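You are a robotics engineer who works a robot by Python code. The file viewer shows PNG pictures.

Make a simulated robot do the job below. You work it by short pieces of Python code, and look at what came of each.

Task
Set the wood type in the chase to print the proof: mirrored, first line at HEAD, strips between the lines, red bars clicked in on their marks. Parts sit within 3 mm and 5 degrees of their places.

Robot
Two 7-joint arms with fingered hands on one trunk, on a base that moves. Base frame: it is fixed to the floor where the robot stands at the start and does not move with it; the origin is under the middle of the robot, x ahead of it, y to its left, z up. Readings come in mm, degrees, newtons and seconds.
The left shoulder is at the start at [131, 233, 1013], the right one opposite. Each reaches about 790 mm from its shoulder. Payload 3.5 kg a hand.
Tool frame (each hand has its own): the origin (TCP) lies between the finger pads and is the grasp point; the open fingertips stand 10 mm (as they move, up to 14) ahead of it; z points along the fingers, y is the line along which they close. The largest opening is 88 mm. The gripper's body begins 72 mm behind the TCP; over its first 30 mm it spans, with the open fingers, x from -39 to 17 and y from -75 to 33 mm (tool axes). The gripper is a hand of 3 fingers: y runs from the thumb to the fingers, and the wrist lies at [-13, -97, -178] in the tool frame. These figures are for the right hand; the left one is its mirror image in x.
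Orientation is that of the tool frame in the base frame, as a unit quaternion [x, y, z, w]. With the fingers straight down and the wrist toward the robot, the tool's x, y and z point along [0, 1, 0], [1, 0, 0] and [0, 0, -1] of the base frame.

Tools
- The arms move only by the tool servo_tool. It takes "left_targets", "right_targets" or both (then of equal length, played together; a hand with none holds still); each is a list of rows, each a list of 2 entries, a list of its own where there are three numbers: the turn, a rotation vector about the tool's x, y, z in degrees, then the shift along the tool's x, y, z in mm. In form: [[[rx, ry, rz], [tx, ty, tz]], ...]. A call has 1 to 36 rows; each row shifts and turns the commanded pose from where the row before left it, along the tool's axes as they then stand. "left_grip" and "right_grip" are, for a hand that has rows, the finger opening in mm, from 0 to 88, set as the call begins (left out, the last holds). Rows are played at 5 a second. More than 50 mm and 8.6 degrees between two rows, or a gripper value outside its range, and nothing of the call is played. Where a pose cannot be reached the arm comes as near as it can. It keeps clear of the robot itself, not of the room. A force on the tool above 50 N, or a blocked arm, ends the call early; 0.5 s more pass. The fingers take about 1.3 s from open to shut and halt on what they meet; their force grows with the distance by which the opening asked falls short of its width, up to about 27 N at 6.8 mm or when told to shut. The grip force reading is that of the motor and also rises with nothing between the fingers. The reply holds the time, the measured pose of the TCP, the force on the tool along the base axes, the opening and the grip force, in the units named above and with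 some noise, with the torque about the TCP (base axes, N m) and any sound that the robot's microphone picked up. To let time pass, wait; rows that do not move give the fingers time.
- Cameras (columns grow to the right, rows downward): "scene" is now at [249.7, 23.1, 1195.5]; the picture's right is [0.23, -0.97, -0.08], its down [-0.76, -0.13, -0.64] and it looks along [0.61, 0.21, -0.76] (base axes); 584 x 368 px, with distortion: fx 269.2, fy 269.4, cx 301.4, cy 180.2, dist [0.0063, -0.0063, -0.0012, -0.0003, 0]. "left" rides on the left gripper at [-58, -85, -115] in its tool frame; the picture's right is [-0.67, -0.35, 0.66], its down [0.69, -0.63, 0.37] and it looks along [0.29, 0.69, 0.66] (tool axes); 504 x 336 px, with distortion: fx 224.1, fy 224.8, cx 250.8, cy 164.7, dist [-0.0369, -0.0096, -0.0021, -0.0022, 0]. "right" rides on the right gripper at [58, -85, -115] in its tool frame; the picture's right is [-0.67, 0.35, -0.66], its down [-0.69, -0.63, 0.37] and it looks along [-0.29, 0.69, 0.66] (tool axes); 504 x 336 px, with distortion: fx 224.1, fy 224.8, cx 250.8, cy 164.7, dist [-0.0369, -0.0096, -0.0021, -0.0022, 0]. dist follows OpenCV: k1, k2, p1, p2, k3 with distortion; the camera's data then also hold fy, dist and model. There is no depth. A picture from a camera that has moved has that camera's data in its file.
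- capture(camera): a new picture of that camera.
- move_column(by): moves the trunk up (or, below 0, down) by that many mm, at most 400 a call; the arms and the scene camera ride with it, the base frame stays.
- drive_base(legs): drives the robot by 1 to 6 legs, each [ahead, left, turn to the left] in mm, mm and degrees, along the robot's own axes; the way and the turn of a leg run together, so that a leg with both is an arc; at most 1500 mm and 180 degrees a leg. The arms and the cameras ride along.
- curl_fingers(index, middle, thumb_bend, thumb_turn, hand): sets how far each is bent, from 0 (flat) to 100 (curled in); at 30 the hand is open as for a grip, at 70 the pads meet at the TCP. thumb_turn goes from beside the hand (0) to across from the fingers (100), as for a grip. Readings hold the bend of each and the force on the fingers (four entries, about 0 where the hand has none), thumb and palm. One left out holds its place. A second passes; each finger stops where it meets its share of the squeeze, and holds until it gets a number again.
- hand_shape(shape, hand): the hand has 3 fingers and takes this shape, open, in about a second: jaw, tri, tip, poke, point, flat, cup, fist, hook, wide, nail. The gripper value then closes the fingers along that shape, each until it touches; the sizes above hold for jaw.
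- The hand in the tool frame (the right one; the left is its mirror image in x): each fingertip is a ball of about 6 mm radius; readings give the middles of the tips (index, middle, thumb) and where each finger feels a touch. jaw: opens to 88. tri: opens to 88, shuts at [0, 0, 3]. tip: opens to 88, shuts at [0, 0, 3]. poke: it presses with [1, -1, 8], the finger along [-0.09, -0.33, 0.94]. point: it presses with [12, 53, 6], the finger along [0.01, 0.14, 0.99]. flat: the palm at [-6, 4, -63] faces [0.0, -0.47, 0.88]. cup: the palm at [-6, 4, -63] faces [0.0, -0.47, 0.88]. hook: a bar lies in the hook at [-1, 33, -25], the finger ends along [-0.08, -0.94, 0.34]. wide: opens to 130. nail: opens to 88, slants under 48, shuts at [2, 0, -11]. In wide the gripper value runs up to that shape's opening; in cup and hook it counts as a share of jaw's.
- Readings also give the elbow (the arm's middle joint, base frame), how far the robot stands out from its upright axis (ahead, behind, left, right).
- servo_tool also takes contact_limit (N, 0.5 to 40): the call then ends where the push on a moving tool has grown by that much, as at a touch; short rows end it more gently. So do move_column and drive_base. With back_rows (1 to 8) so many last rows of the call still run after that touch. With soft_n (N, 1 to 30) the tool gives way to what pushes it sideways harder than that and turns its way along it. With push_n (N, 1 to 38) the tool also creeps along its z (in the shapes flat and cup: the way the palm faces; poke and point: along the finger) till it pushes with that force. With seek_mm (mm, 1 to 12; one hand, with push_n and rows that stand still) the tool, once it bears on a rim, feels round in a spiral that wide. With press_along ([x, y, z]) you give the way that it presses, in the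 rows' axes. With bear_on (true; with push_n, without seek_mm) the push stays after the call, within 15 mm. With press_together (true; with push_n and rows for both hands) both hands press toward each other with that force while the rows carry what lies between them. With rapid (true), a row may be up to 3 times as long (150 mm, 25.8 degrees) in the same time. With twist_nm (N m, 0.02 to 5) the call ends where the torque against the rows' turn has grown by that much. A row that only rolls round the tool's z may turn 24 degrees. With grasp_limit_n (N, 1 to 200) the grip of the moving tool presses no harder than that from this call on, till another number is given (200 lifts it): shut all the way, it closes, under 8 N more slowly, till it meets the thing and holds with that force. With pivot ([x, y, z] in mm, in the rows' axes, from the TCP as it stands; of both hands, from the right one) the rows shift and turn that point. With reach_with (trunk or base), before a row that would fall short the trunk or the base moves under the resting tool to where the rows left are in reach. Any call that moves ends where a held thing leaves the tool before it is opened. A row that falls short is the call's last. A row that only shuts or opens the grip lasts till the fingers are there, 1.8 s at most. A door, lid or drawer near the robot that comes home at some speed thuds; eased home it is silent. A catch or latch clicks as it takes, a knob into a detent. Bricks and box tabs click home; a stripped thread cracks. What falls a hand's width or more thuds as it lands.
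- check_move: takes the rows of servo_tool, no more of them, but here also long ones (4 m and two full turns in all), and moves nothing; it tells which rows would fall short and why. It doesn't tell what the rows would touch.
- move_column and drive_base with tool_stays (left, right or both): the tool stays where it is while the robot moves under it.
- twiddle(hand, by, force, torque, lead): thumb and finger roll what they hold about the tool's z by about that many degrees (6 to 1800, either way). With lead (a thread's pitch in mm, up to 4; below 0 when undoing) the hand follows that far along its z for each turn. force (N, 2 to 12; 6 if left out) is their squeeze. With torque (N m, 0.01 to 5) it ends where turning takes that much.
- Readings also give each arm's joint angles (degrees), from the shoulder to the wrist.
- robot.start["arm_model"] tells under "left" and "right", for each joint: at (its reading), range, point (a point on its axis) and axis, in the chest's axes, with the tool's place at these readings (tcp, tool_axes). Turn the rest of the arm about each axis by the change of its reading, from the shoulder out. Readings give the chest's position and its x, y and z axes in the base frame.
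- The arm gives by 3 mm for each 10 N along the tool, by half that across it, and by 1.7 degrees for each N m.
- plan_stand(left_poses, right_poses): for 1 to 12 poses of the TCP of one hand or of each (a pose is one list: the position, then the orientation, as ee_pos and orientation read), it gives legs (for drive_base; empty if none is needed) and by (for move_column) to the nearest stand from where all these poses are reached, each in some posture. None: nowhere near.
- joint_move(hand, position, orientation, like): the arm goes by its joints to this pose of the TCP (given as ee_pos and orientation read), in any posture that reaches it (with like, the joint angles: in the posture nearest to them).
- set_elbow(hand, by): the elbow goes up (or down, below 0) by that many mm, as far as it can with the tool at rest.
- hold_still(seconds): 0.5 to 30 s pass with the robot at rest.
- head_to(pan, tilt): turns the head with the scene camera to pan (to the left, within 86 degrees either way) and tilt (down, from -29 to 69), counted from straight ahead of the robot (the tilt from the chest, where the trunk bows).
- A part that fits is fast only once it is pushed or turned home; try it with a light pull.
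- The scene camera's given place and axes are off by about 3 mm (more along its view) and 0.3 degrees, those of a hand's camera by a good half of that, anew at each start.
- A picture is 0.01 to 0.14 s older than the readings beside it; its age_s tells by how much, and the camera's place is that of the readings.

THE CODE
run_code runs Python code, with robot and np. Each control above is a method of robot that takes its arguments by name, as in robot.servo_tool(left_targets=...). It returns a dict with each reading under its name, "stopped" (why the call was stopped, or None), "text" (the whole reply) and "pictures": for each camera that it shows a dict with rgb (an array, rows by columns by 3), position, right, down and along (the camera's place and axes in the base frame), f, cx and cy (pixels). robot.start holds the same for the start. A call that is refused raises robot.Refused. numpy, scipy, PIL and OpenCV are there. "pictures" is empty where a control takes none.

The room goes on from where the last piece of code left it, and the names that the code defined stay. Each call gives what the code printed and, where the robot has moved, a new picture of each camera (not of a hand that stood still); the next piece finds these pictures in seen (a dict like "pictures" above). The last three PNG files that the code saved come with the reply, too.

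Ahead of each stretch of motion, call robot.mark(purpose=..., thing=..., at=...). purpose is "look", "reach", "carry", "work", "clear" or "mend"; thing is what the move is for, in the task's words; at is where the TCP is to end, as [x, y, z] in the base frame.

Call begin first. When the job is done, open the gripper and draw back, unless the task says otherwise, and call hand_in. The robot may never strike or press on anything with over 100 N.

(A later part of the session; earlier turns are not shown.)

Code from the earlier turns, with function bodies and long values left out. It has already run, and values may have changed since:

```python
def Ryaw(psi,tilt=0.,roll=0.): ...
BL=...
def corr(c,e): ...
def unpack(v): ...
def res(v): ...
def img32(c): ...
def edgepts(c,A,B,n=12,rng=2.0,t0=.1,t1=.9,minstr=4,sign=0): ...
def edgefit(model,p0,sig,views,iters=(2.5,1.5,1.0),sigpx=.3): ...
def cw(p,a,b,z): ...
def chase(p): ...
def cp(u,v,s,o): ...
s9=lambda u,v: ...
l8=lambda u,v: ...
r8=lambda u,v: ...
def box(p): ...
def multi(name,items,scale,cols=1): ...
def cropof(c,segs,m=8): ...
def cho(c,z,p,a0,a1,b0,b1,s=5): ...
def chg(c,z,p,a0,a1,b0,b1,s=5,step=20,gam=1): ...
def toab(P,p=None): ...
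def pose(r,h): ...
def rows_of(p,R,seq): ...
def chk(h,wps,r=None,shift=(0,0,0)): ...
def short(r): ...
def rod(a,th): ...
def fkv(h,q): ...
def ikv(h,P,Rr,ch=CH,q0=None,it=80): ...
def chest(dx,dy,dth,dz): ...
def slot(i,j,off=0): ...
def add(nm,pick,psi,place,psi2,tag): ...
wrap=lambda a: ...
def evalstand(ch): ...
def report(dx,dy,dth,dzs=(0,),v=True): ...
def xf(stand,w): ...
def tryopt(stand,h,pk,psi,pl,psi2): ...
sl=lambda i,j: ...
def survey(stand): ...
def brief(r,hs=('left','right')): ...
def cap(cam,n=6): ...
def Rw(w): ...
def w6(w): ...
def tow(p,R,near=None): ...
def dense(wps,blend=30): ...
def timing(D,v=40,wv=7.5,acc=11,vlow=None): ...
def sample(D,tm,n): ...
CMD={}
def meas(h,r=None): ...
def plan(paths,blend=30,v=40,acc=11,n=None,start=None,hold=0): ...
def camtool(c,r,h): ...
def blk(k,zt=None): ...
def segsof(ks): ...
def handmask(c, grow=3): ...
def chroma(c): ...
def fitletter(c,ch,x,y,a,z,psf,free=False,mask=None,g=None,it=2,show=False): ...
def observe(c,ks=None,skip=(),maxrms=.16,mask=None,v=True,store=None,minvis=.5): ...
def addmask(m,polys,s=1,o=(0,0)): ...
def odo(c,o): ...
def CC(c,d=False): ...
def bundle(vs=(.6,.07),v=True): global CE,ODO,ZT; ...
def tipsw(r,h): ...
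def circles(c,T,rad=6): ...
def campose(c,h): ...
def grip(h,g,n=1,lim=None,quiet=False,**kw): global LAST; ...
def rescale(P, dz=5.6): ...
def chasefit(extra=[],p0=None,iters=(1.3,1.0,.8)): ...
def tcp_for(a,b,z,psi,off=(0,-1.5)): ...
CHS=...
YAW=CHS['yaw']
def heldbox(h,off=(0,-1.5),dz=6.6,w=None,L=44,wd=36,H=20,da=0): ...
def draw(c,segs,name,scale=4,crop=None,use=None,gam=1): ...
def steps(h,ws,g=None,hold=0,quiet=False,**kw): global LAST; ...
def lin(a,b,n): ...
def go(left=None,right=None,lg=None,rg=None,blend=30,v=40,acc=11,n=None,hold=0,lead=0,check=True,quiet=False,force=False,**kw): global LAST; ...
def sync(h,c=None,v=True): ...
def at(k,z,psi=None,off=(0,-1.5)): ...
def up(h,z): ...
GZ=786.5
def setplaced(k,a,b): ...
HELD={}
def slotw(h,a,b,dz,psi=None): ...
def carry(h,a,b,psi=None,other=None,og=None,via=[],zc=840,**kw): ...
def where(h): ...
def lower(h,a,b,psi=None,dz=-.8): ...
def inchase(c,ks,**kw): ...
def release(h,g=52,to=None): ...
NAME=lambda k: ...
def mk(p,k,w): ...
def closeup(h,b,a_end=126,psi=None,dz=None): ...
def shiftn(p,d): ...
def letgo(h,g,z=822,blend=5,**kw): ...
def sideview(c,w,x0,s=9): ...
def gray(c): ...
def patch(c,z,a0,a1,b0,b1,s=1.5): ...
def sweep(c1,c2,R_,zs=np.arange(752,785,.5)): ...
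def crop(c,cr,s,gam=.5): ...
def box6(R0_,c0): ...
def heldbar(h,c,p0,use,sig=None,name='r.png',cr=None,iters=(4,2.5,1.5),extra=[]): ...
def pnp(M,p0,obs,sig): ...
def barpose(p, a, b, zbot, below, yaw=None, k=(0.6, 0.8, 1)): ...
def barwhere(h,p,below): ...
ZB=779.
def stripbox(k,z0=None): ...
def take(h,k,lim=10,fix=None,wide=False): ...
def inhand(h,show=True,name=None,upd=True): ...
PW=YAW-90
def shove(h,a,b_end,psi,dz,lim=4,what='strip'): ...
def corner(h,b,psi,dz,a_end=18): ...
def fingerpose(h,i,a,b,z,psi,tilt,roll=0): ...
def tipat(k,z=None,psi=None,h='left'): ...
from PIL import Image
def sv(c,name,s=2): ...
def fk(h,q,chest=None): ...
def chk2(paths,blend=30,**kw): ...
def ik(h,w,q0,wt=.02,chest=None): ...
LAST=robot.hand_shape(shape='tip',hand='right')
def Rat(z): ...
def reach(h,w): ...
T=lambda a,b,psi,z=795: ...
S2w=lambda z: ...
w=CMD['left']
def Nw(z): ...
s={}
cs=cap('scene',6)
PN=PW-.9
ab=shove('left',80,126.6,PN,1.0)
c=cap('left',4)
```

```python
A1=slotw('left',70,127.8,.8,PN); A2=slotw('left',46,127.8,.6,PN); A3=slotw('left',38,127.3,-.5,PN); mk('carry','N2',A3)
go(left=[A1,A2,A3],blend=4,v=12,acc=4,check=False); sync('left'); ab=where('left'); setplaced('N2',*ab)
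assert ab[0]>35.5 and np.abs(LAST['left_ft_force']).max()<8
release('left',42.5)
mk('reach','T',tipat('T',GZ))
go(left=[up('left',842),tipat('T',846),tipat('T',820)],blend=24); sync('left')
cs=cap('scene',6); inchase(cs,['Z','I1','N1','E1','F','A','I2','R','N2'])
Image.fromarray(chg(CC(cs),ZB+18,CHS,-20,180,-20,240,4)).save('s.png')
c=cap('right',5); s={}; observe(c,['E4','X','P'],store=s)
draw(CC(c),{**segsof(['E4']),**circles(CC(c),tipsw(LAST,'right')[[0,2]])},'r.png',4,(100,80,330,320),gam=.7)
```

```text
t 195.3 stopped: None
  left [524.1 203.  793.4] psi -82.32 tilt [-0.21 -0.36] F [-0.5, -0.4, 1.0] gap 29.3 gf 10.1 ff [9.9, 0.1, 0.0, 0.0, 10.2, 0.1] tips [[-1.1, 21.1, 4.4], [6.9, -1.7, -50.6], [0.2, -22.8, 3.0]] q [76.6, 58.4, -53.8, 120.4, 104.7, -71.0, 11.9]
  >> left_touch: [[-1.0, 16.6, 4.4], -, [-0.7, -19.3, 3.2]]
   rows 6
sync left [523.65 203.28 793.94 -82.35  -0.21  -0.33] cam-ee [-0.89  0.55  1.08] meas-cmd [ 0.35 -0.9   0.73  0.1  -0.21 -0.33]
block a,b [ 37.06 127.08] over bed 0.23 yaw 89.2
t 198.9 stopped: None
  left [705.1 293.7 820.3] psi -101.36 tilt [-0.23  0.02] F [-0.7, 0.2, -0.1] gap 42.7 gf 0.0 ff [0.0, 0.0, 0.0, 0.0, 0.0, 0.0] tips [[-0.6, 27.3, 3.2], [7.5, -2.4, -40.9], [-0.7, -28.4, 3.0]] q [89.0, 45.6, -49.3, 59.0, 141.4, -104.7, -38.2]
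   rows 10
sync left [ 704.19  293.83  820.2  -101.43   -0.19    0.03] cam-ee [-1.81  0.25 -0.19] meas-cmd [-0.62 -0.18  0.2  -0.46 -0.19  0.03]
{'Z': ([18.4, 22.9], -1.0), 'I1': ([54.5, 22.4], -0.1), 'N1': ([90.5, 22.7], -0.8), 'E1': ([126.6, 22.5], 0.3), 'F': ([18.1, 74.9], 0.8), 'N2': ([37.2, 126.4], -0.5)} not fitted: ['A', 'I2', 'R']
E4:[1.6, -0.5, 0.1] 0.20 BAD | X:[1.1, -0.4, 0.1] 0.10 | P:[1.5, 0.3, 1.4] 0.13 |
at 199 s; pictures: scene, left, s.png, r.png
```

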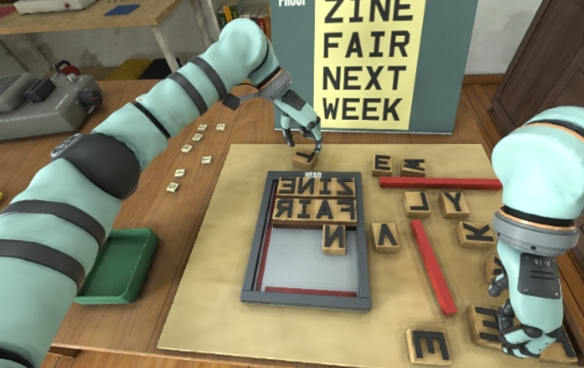

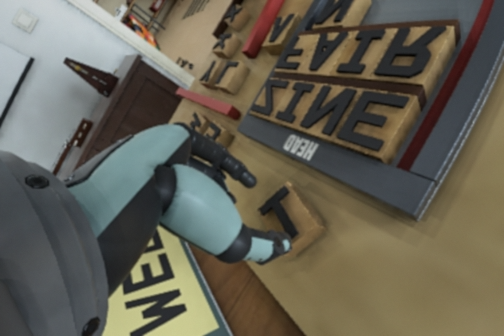

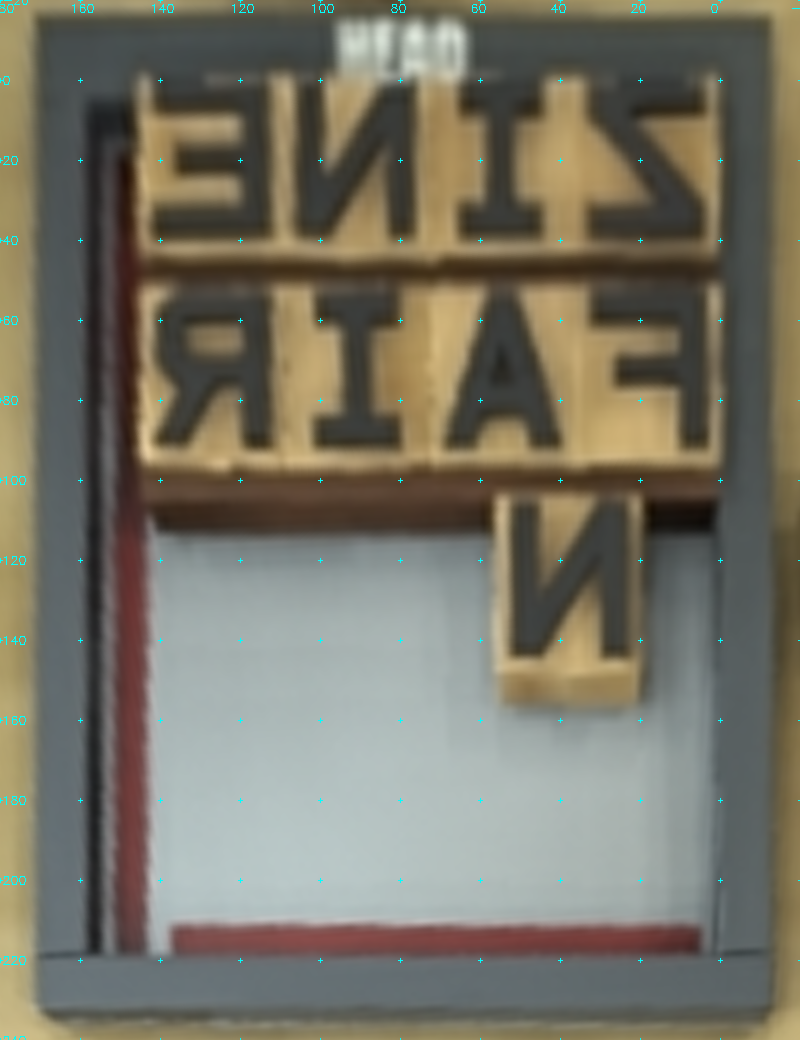

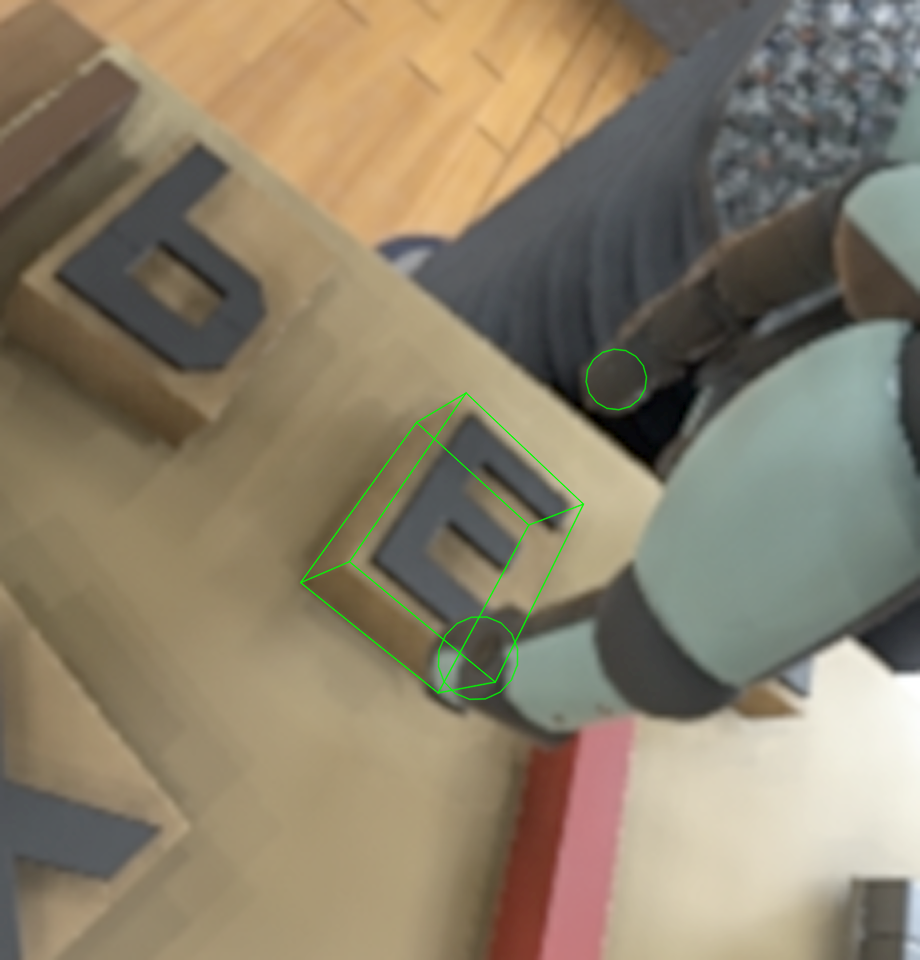

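```python
setplaced('A',54,74.6); setplaced('I2',90,74.6); setplaced('R',126,74.6); setplaced('S2',72,100.6)
sync('right'); BL['E4'][0]+=.6; BL['E4'][1]-=.6
mk('reach','E4',tipat('E4',GZ,-178.2,'right'))
go(right=[tipat('E4',GZ,-178.2,'right')],v=14,acc=5,check=False); sync('right')
take('right','E4')
PR=YAW-180
carry('right',77,145.5,PR)
c=inhand('right'); where('right')
```

```text
sync right [ 442.47  -12.64  821.1  -177.87    0.11    0.05] cam-ee [ 0.73 -0.08 -0.21] meas-cmd [ 0.85  0.52 -0.31 -0.04 -0.02  0.15]
t 200.3 stopped: None
  right [440.6 -10.9 786.9] psi -178.38 tilt [-0.24  0.08] F [0.1, 0.1, 0.3] gap 51.4 gf 0.1 ff [0.0, 0.1, 0.1, 0.1, 0.1, 0.1] tips [[0.5, 30.8, 2.8], [-7.4, -3.0, -40.1], [-0.2, -32.0, 2.8]] q [116.2, 62.3, -104.2, 117.3, -76.9, 93.8, 33.7]
   rows 5
sync right [ 440.26  -10.79  785.99 -178.33   -0.12   -0.01] cam-ee [-0.68  0.23 -1.81] meas-cmd [-0.21  1.21 -0.51 -0.13 -0.12 -0.01]
t 201.6 stopped: None
  right [440.5 -10.8 787.1] psi -178.22 tilt [-0.24  0.08] F [0.7, -0.4, -0.4] gap 37.4 gf 10.5 ff [8.9, 0.0, 0.0, 0.0, 9.2, 0.0] tips [[-0.3, 24.1, 2.6], [-7.3, -3.5, -44.6], [0.2, -26.9, 2.6]] q [116.2, 62.3, -104.2, 117.4, -76.9, 93.8, 33.7]
  >> left_mean force: [-0.18, -0.09, 0.28]
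  >> right_mean force: [0.01, 0.08, -0.05]
  >> right_touch: [[0.8, 20.9, 3.1], -, [0.0, -22.6, 3.1]]
held {'k': 'E4', 'off': (1.6171201847454584, -1.3999999999999986), 'hz': 13.994058845094173, 'wide': False} was at y -1.2
t 204.7 stopped: None
  right [496.1 241.7 822.5] psi -171.24 tilt [ 0.09 -0.07] F [0.0, -0.4, 0.2] gap 37.5 gf 10.3 ff [9.8, 0.0, 0.0, 0.1, 9.7, 0.0] tips [[0.1, 23.8, 3.1], [-7.3, -2.1, -49.0], [0.2, -26.9, 2.6]] q [124.0, 13.8, -97.3, 65.2, -71.6, 112.0, 22.7]
  >> right_touch: [[0.1, 21.0, 3.6], -, [0.4, -23.4, 3.1]]
   rows 11
sync right [ 496.03  241.43  821.65 -171.36    0.09   -0.04] cam-ee [-0.14 -0.53 -1.7 ] meas-cmd [-2.31 -0.11  1.65  0.19  0.09 -0.04]
in hand: off [-0.3  -0.61] was [ 1.62 -1.4 ] yaw 0.34 ['0:pB n8 -0.42/0.12', '0:pT n8 +0.32/0.18', '0:sB n3 -0.56/0.16', '0:sT n2 +0.89/0.04']
block a,b [ 78.19 148.19] over bed 28.65 yaw 0.19
at 205 s; pictures: scene, right, r.png
```

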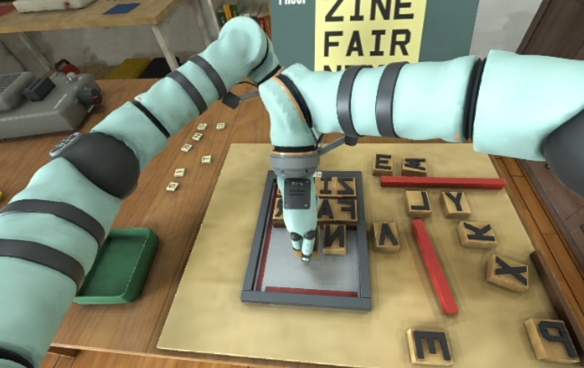

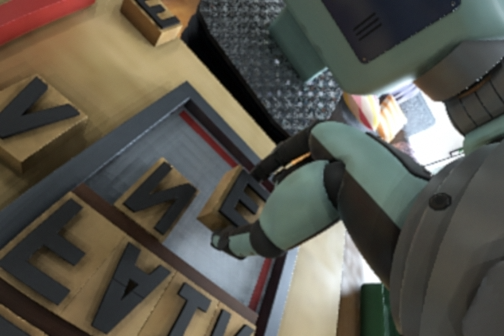

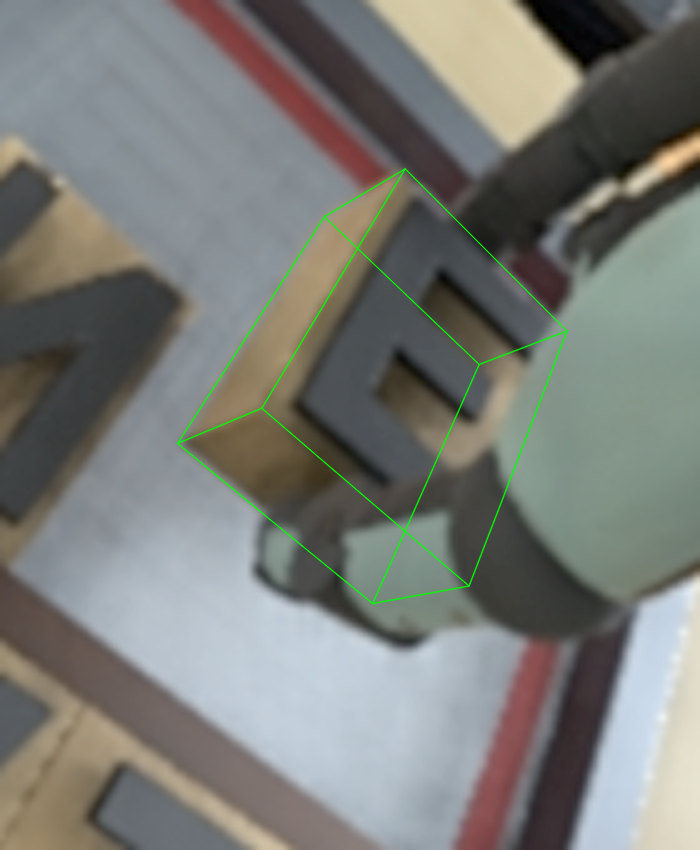

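```python
ab=lower('right',77.5,146.3,PR,dz=.4)
assert LAST['right_ft_force'][2]<6
ab=closeup('right',146,a_end=54,psi=PR,dz=.3)
c=cap('right',4); sv(c,'r.png',3)
```

```text
t 206.1 stopped: None
  right [498.1 239.4 793.2] psi -171.24 tilt [ 0.09 -0.07] F [0.4, -0.5, 1.0] gap 37.5 gf 10.3 ff [9.9, 0.1, 0.1, 0.0, 10.0, 0.0] tips [[0.1, 23.8, 3.1], [-7.3, -2.1, -49.0], [0.2, -26.9, 2.6]] q [121.1, 12.6, -98.4, 64.6, -72.4, 109.4, 23.1]
  >> right_touch: [[-0.7, 20.9, 3.0], -, [0.6, -23.2, 3.0]]
   rows 5
sync right [ 498.44  240.18  793.24 -171.33    0.06    0.05] cam-ee [0.68 1.56 0.07] meas-cmd [ 0.44 -0.85 -0.16  0.22  0.06  0.05]
block a,b [ 76.59 145.99] over bed 0.24 yaw 0.22
block a,b [ 76.59 145.99] over bed 0.24 yaw 0.22
t 210.2 stopped: stopped in row 17 (right hand): the force on the tool changed by as much as was asked; the commanded pose now lies on the row's line, as far along as the tool got
  right [502.1 216.6 793.7] psi -171.89 tilt [-0.01  0.16] F [-0.4, 2.1, -0.2] gap 37.5 gf 10.0 ff [9.7, 0.1, 0.1, 0.0, 9.8, 0.0] tips [[-0.5, 24.4, 2.6], [-7.3, -2.1, -49.0], [-1.0, -27.6, 2.7]] q [120.5, 17.4, -98.6, 69.6, -72.5, 107.9, 24.0]
  >> right_touch: [[-1.1, 20.7, 2.4], -, [-0.8, -22.8, 2.8]]
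sync right [ 501.88  216.42  793.78 -171.85   -0.01    0.06] cam-ee [-0.44 -0.36  0.15] meas-cmd [-0.39  2.05  0.48 -0.3  -0.01  0.06]
block a,b [ 52.58 146.08] over bed 0.78 yaw -0.3
at 210 s; pictures: scene, right, r.png
```

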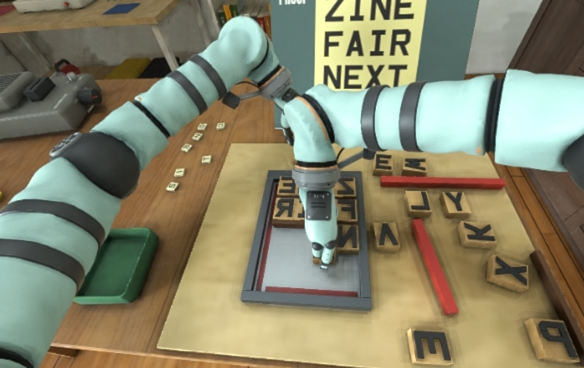

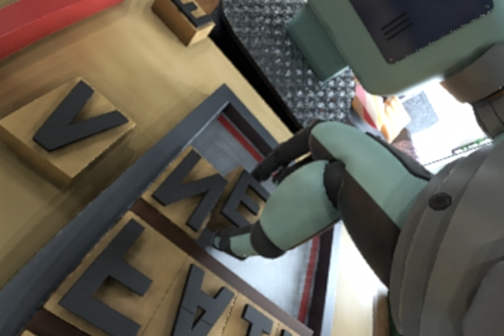

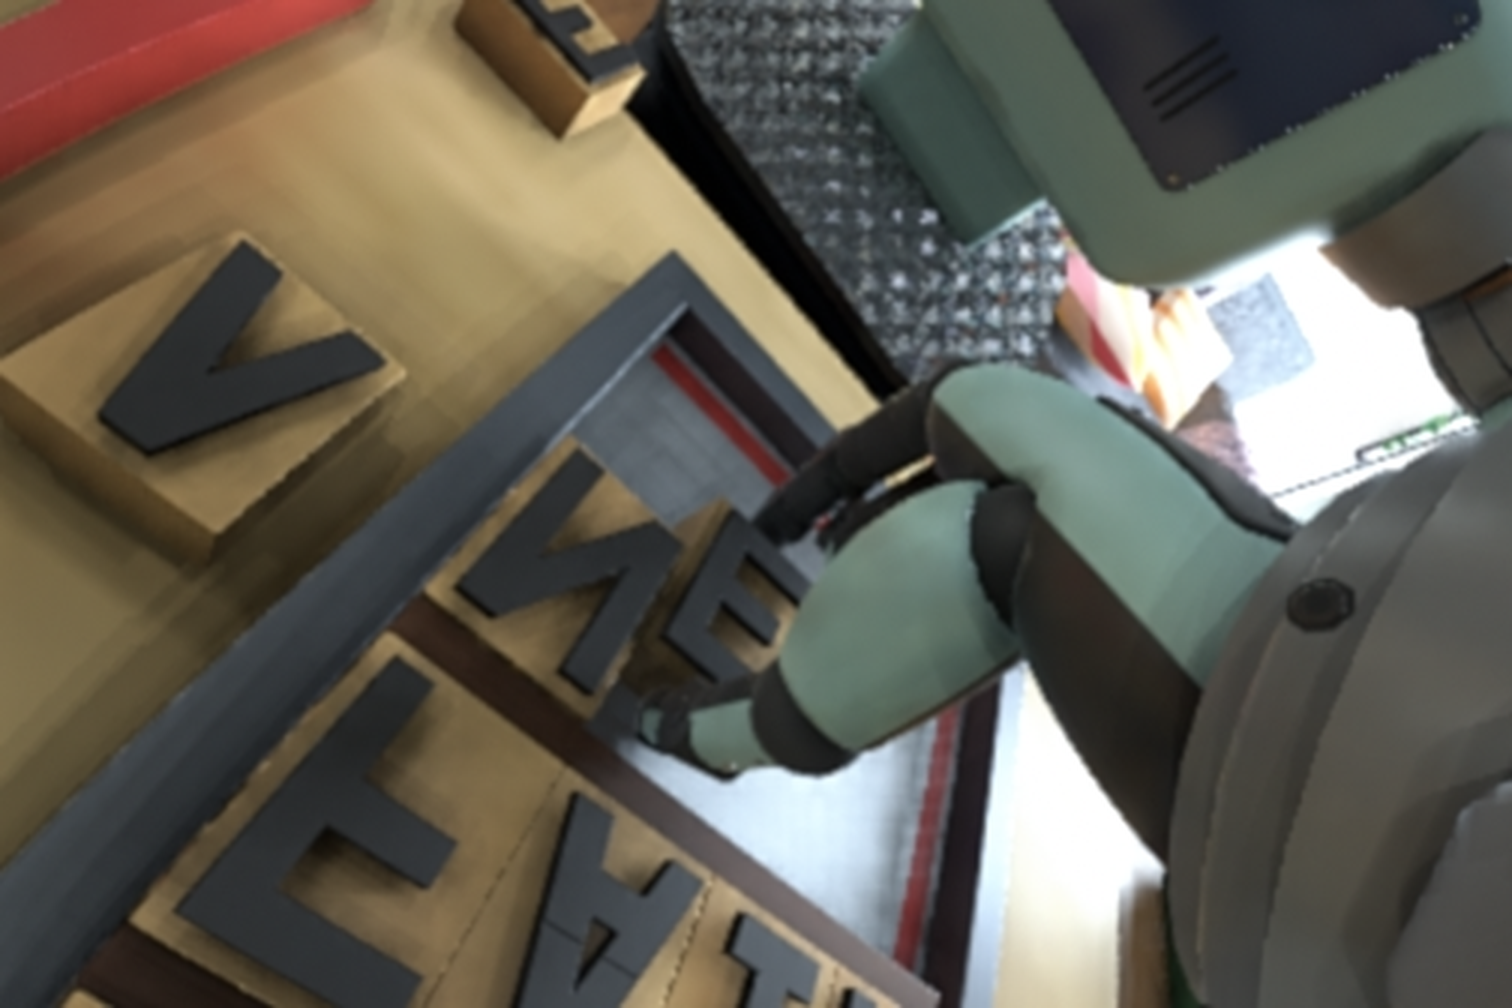

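```python
def tiltpush(h,i,a,b0,b1,psi,tilt,g=50.5,zc=17,lim=3):
    k=HELD[h]['k']
    mk('work',k,fingerpose(h,i,a,b1+28,ZB+zc,psi,tilt)); grip(h,g,quiet=True)
    A0=fingerpose(h,i,a,b0+30.5,ZB+zc,psi,tilt); A1=fingerpose(h,i,a,b1+31,ZB+zc,psi,tilt); A2=fingerpose(h,i,a,b1+24,ZB+zc,psi,tilt)
    S=CMD[h].copy(); n=max(1,int(np.ceil((b0-b1)/4.5)))
    ws=[S+(A0-S)*f for f in(.2,.5,.8,1)]+lin(A0,A1,n)+lin(A1,A2,6)
    t=robot.check_move(**{h+'_targets':rows_of(S[:3],Rw(S),[(w[:3],Rw(w)) for w in ws])})['text']
    assert 'fall short' not in t,t
    steps(h,ws,contact_limit=lim); m=sync(h)
    T=m[:3]+np.array(LAST[h+'_fingertips'])@Rw(m).T; print('finger a,b',toab(T[i]).round(1),'z',(T[[0,2],2]-ZB).round(1))
tiltpush('right',0,55,146.1,126.6,PR,14.3)
c=cap('right',4); sv(c,'r.png',3); inchase(c,['N2','F','A'])
```

```text
t 215.6 stopped: stopped in row 15 (right hand): the force on the tool changed by as much as was asked; the commanded pose now lies on the row's line, as far along as the tool got
  right [527.5 220.4 806.4] psi -171.42 tilt [14.1 -0. ] F [-4.0, 1.1, 1.8] gap 55.3 gf 0.1 ff [4.0, 0.0, 0.0, 0.0, 0.0, 0.0] tips [[0.5, 33.7, 3.8], [-7.4, -3.3, -40.0], [0.0, -31.0, 3.0]] q [124.4, 20.5, -97.5, 76.6, -77.4, 97.2, 33.4]
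  >> right_touch: [[0.2, 29.2, 5.0], -, -]
sync right [ 527.62  220.99  805.84 -171.52   14.14   -0.15] cam-ee [ 0.23  1.19 -1.11] meas-cmd [-0.57 -0.1  -0.75  0.03 -0.16 -0.15]
finger a,b [ 53.5 152.7] z [14.9 31.5]
{'F': ([18.7, 74.1], 0.4)} not fitted: ['N2', 'A']
at 216 s; pictures: scene, right, r.png
```

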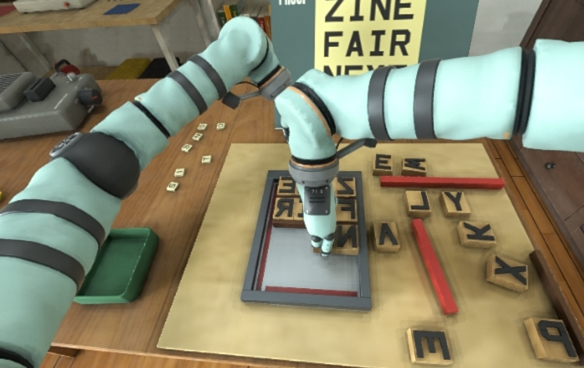

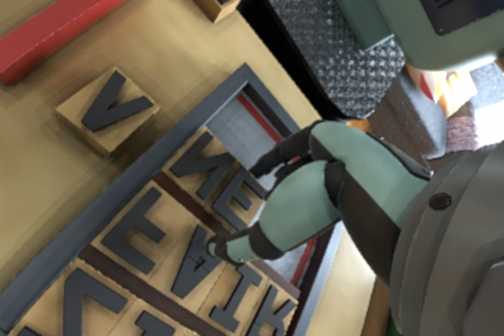

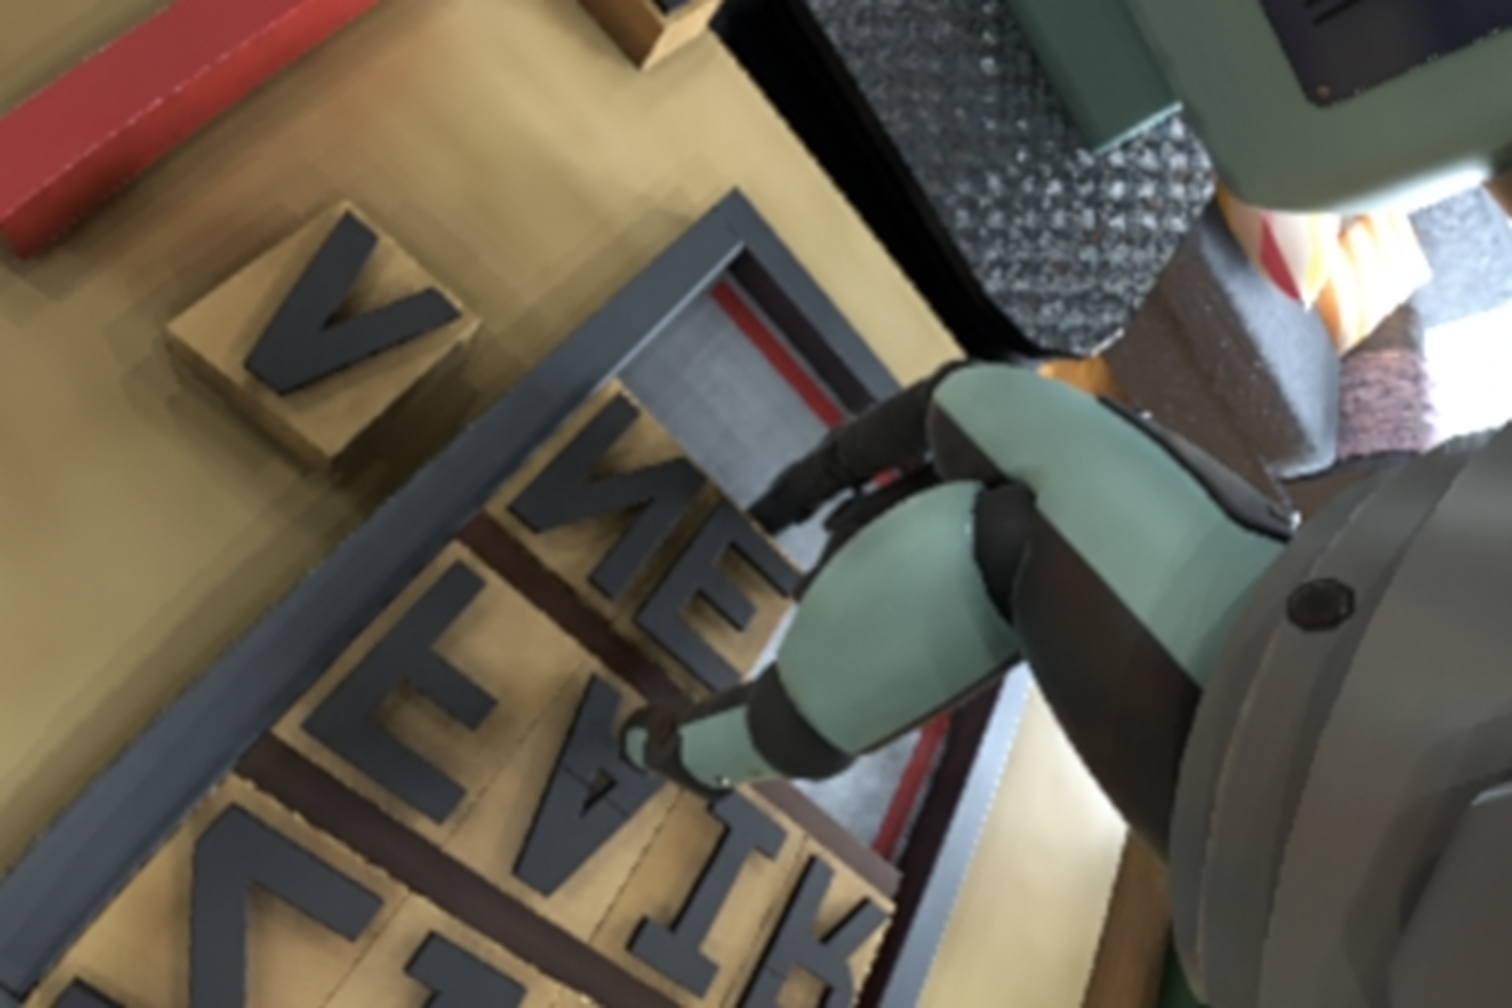

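```python
setplaced('N2',18,126.6); setplaced('E4',54,126.6)
def backoff(h,d=5,z=12):
    w=CMD[h].copy(); w[:2]+=cw(CHS,0,d,0)[:2]-cw(CHS,0,0,0)[:2]; w[2]+=z; return w
mk('reach','X',tipat('X',GZ,None,'right'))
w=backoff('right',6,6)
go(right=[w,(w[0],w[1],842,w[3],8,0),tipat('X',846,None,'right'),tipat('X',818,None,'right')],blend=22); sync('right')
c=cap('right',5); s={}; observe(c,['X','K','P','Y'],store=s); cc=CC(c)
draw(cc,{**segsof(['X']),**box(stripbox('S3')),**circles(cc,tipsw(LAST,'right')[[0,2]])},'r.png',4,(100,60,360,320),gam=.7)
cs=cap('scene',6); inchase(cs,['Z','I1','N1','E1','F','A','I2','R','N2','E4'])
```

```text
t 219.4 stopped: None
  right [519.5 -50.2 818.5] psi -102.86 tilt [ 0.11 -0.01] F [-0.1, -0.4, -0.7] gap 49.7 gf 0.1 ff [0.0, 0.1, 0.1, 0.0, 0.1, 0.1] tips [[0.1, 30.8, 3.0], [-7.4, -3.3, -40.0], [0.0, -31.0, 3.0]] q [137.1, 52.0, -121.3, 116.8, -105.4, 107.8, -35.5]
   rows 14
sync right [ 519.81  -50.61  818.94 -102.84    0.26    0.03] cam-ee [ 0.62 -0.82  0.89] meas-cmd [-0.15  0.07  0.94 -0.04  0.26  0.03]
X:[0.1, -0.8, 0.6] 0.18 BAD | K:[0.1, -0.8, 0.3] 0.09 | P:[7.9, -11.2, -13.7] 0.43 BAD | 
{'Z': ([18.7, 22.6], 0.1), 'I1': ([54.5, 22.6], -0.3), 'N1': ([90.6, 23.1], -0.5), 'E1': ([126.7, 22.7], 0.1), 'F': ([18.1, 74.6], -0.2), 'A': ([53.9, 75.0], -0.1), 'I2': ([90.0, 74.5], 0.3), 'R': ([126.0, 74.8], -0.9), 'N2': ([17.7, 126.5], 0.2), 'E4': ([56.1, 128.3], -1.0)} not fitted: []
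at 219 s; pictures: scene, right, r.png
```

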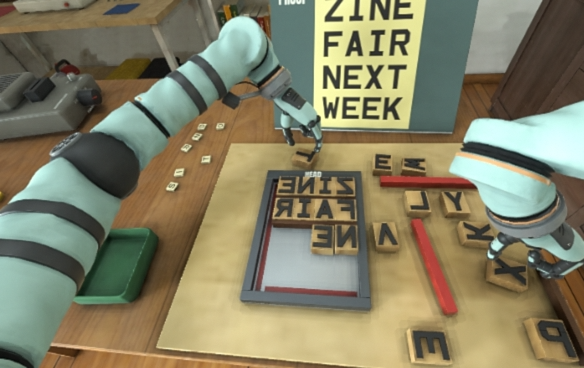

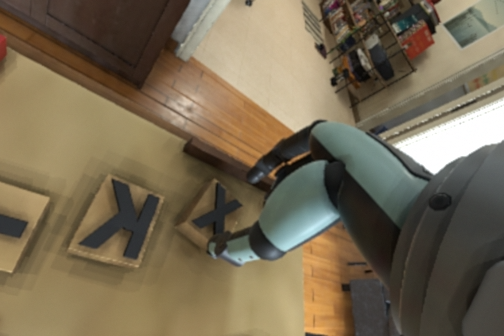

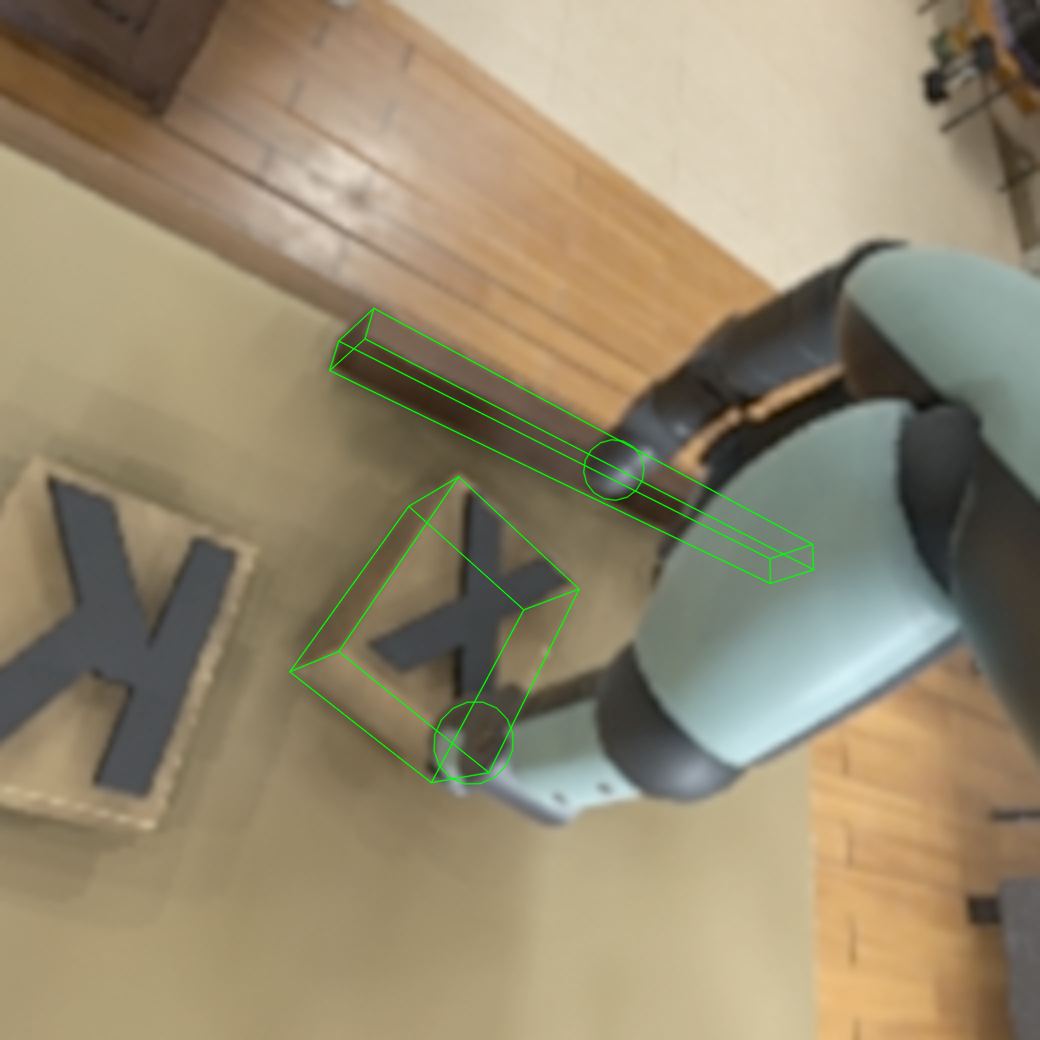

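```python
BL['X'][1]-=.4
t=at('X',787.2,None,off=(.4,-.4))
r=go(right=[t],v=10,acc=4,check=False); m=sync('right'); print((np.array(t[:3])-m[:3]).round(2))
take('right','X')
carry('right',96,146,PR)
c=inhand('right'); where('right'); inchase(c,['N2','E4','F','A'])
cs=cap('scene',6); draw(CC(cs),box(stripbox('S3')),'s.png',5,(480,220,584,368),gam=.7)
```

```text
t 220.8 stopped: None
  right [520.2 -51.3 785.9] psi -102.74 tilt [-0.43  0.28] F [0.8, 0.2, 0.5] gap 49.7 gf 0.1 ff [0.0, 0.0, 0.1, 0.0, 0.1, 0.1] tips [[0.1, 30.8, 3.0], [-7.4, -3.3, -40.0], [0.0, -31.0, 3.0]] q [132.5, 49.7, -121.7, 115.8, -107.5, 105.1, -31.8]
   rows 5
sync right [ 520.38  -51.49  785.58 -102.86   -0.37    0.1 ] cam-ee [ 0.36 -0.38 -0.64] meas-cmd [ 0.29 -1.   -1.62 -0.05 -0.37  0.1 ]
[-0.29  1.    1.62]
t 222.1 stopped: None
  right [520.3 -51.3 786. ] psi -102.86 tilt [-0.33  0.15] F [0.6, -0.2, 0.2] gap 38.0 gf 9.6 ff [9.5, 0.0, 0.0, 0.1, 9.5, 0.0] tips [[-1.1, 24.9, 2.7], [-6.5, -3.3, -45.3], [0.7, -26.9, 1.4]] q [132.5, 49.7, -121.7, 115.8, -107.5, 105.1, -31.8]
  >> left_mean force: [-0.16, 0.06, 0.13]
  >> right_mean force: [0.06, 0.01, -0.05]
  >> right_touch: [[-0.3, 21.2, 2.9], -, [-0.8, -22.9, 2.6]]
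held {'k': 'X', 'off': (-0.10045750375802014, -1.0), 'hz': 13.57886406833154, 'wide': False} was at y -1.3
t 226.1 stopped: None
  right [495.4 260.9 821.3] psi -171.49 tilt [ 0.09 -0.07] F [0.7, 0.0, -0.6] gap 37.1 gf 10.1 ff [9.7, 0.0, 0.0, 0.1, 9.6, 0.0] tips [[-1.1, 24.9, 2.7], [-7.1, -0.3, -49.4], [-1.6, -27.5, 2.5]] q [123.8, 10.1, -96.2, 60.5, -73.0, 114.0, 22.0]
  >> right_touch: [[-0.9, 21.4, 2.9], -, [-0.9, -23.9, 2.4]]
   rows 14
sync right [ 495.06  260.25  821.5  -171.42    0.17   -0.14] cam-ee [-0.68 -1.29  0.39] meas-cmd [-0.64  1.63  1.92  0.13  0.17 -0.14]
in hand: off [-0.95 -0.61] was [-0.1 -1. ] yaw 0.39 ['0:pB n8 -0.56/0.18', '0:pT n7 +0.67/0.31', '0:sB n3 -0.31/0.07', '0:sT n2 +0.59/0.28']
block a,b [ 98.13 146.59] over bed 28.92 yaw 0.13
{'N2': ([17.9, 127.0], 0.0), 'A': ([53.6, 75.2], -0.2)} not fitted: ['E4', 'F']
at 226 s; pictures: scene, right, r.png, s.png
```

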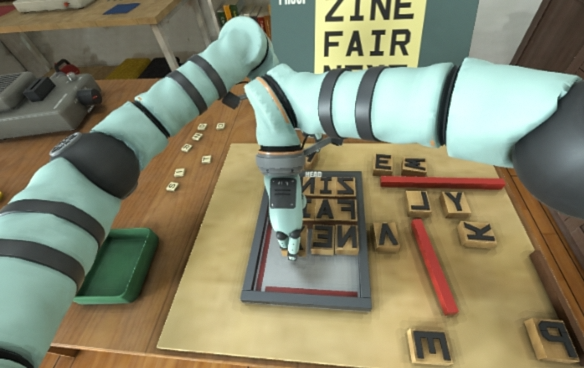

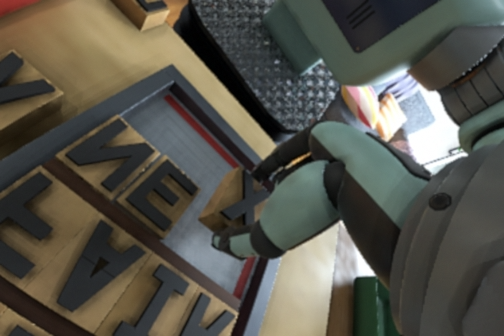

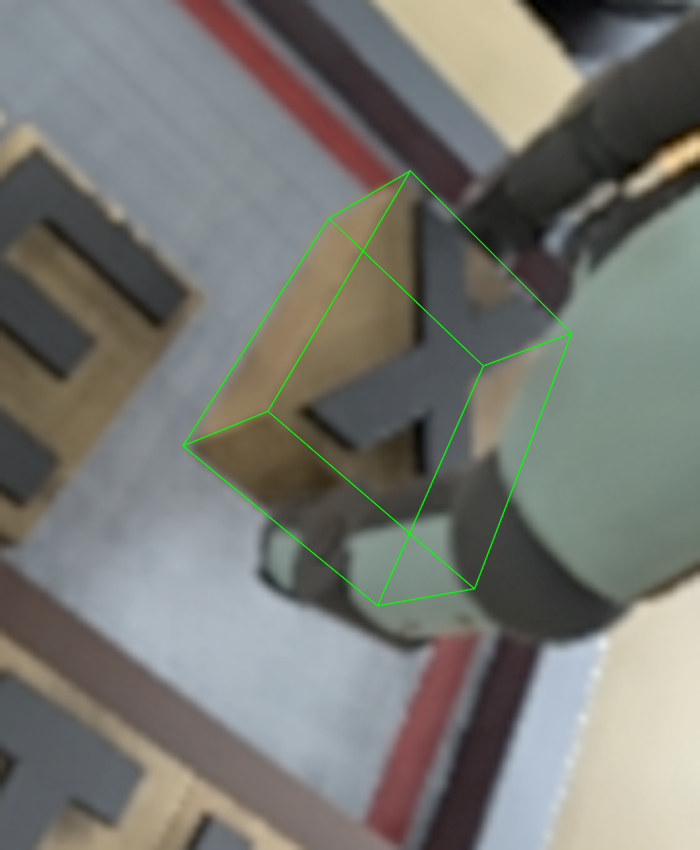

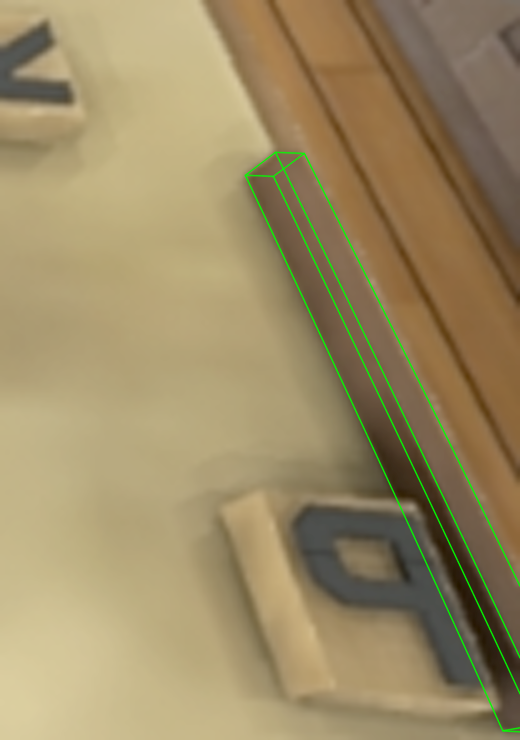

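```python
def tiltpush(h,i,a,b0,b1,psi,tilt,g=50.5,zc=16,lim=3):
    k=HELD[h]['k']
    mk('work',k,fingerpose(h,i,a,b1+28,ZB+zc,psi,tilt)); grip(h,g,quiet=True)
    A0=fingerpose(h,i,a,b0+30.5,ZB+zc,psi,tilt); A1=fingerpose(h,i,a,b1+31,ZB+zc,psi,tilt); A2=fingerpose(h,i,a,b1+24,ZB+zc,psi,tilt); A3=fingerpose(h,i,a,b1+31,ZB+zc,psi,tilt)
    S=CMD[h].copy(); n=max(1,int(np.ceil((b0-b1)/4.5)))
    ws=[S+(A0-S)*f for f in(.2,.5,.8,1)]+lin(A0,A1,n)+lin(A1,A2,6)+lin(A2,A3,2)
    t=robot.check_move(**{h+'_targets':rows_of(S[:3],Rw(S),[(w[:3],Rw(w)) for w in ws])})['text']
    assert 'fall short' not in t,t
    steps(h,ws,contact_limit=lim,back_rows=2); m=sync(h)
    T=m[:3]+np.array(LAST[h+'_fingertips'])@Rw(m).T; print('finger a,b',toab(T[i]).round(1),'z',(T[[0,2],2]-ZB).round(1))
ab=lower('right',96,146.3,PR,dz=.3)
assert LAST['right_ft_force'][2]<6
ab=closeup('right',146,a_end=90,psi=PR,dz=.2)
assert abs(ab[0]-89.5)<2.5
tiltpush('right',0,91,ab[1],126.6,PR,15,zc=16.5)
c=cap('right',4); sv(c,'r.png',3); inchase(c,['N2','E4','F','A'])
```

```text
t 227.4 stopped: None
  right [497.1 256.4 792.7] psi -171.49 tilt [-0.48 -0.04] F [0.9, -0.1, 1.2] gap 37.1 gf 10.0 ff [9.7, 0.0, 0.0, 0.0, 9.7, 0.1] tips [[-1.1, 24.9, 2.7], [-7.1, -0.3, -49.4], [-1.6, -27.5, 2.5]] q [120.7, 9.1, -97.5, 59.4, -73.7, 112.2, 21.5]
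  >> right_touch: [[-1.0, 21.2, 3.2], -, [-1.4, -22.2, 2.6]]
   rows 5
sync right [ 497.18  256.27  792.56 -171.44   -0.4     0.08] cam-ee [ 0.17 -0.27 -0.28] meas-cmd [ 1.53 -1.92 -0.32  0.11 -0.4   0.08]
block a,b [ 93.88 145.07] over bed -0.02 yaw 0.11
block a,b [ 93.88 145.07] over bed -0.02 yaw 0.11
t 230.0 stopped: stopped in row 8 (right hand): the force on the tool changed by as much as was asked; the commanded pose now lies on the row's line, as far along as the tool got
  right [495.9 251.6 792.6] psi -171.97 tilt [0.24 0.1 ] F [-1.2, 1.0, -0.1] gap 37.0 gf 9.9 ff [10.1, 0.1, 0.0, 0.0, 9.8, 0.1] tips [[-1.1, 24.9, 2.7], [-7.1, -0.3, -49.4], [-2.3, -27.1, 1.4]] q [120.6, 10.8, -97.1, 62.2, -73.6, 110.4, 23.6]
  >> right_touch: [[-0.2, 20.6, 3.1], -, [-2.1, -23.3, 2.0]]
sync right [ 496.1   251.52  792.92 -171.83    0.06    0.05] cam-ee [ 0.39 -0.16  0.65] meas-cmd [-1.25  2.68  0.15 -0.28  0.06  0.05]
block a,b [ 89.34 146.84] over bed 0.35 yaw -0.28
t 235.4 stopped: None
  right [512.8 255.4 805.3] psi -171.75 tilt [14.99 -0.06] F [-1.0, -0.5, -0.6] gap 50.8 gf 0.0 ff [0.0, 0.0, 0.1, 0.0, 0.1, 0.0] tips [[0.3, 30.3, 2.3], [-7.1, -3.2, -40.6], [0.3, -32.1, 3.1]] q [124.6, 15.1, -95.4, 72.9, -78.4, 97.4, 36.4]
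sync right [ 513.85  255.3   804.71 -171.7    15.02   -0.21] cam-ee [ 2.1  -0.2  -1.19] meas-cmd [-0.4  -1.43 -0.86 -0.15  0.02 -0.21]
finger a,b [ 89.7 158.2] z [15.6 31. ]
{'F': ([18.8, 74.3], 0.1), 'A': ([53.9, 74.2], -0.4)} not fitted: ['N2', 'E4']
at 235 s; pictures: scene, right, r.png
```

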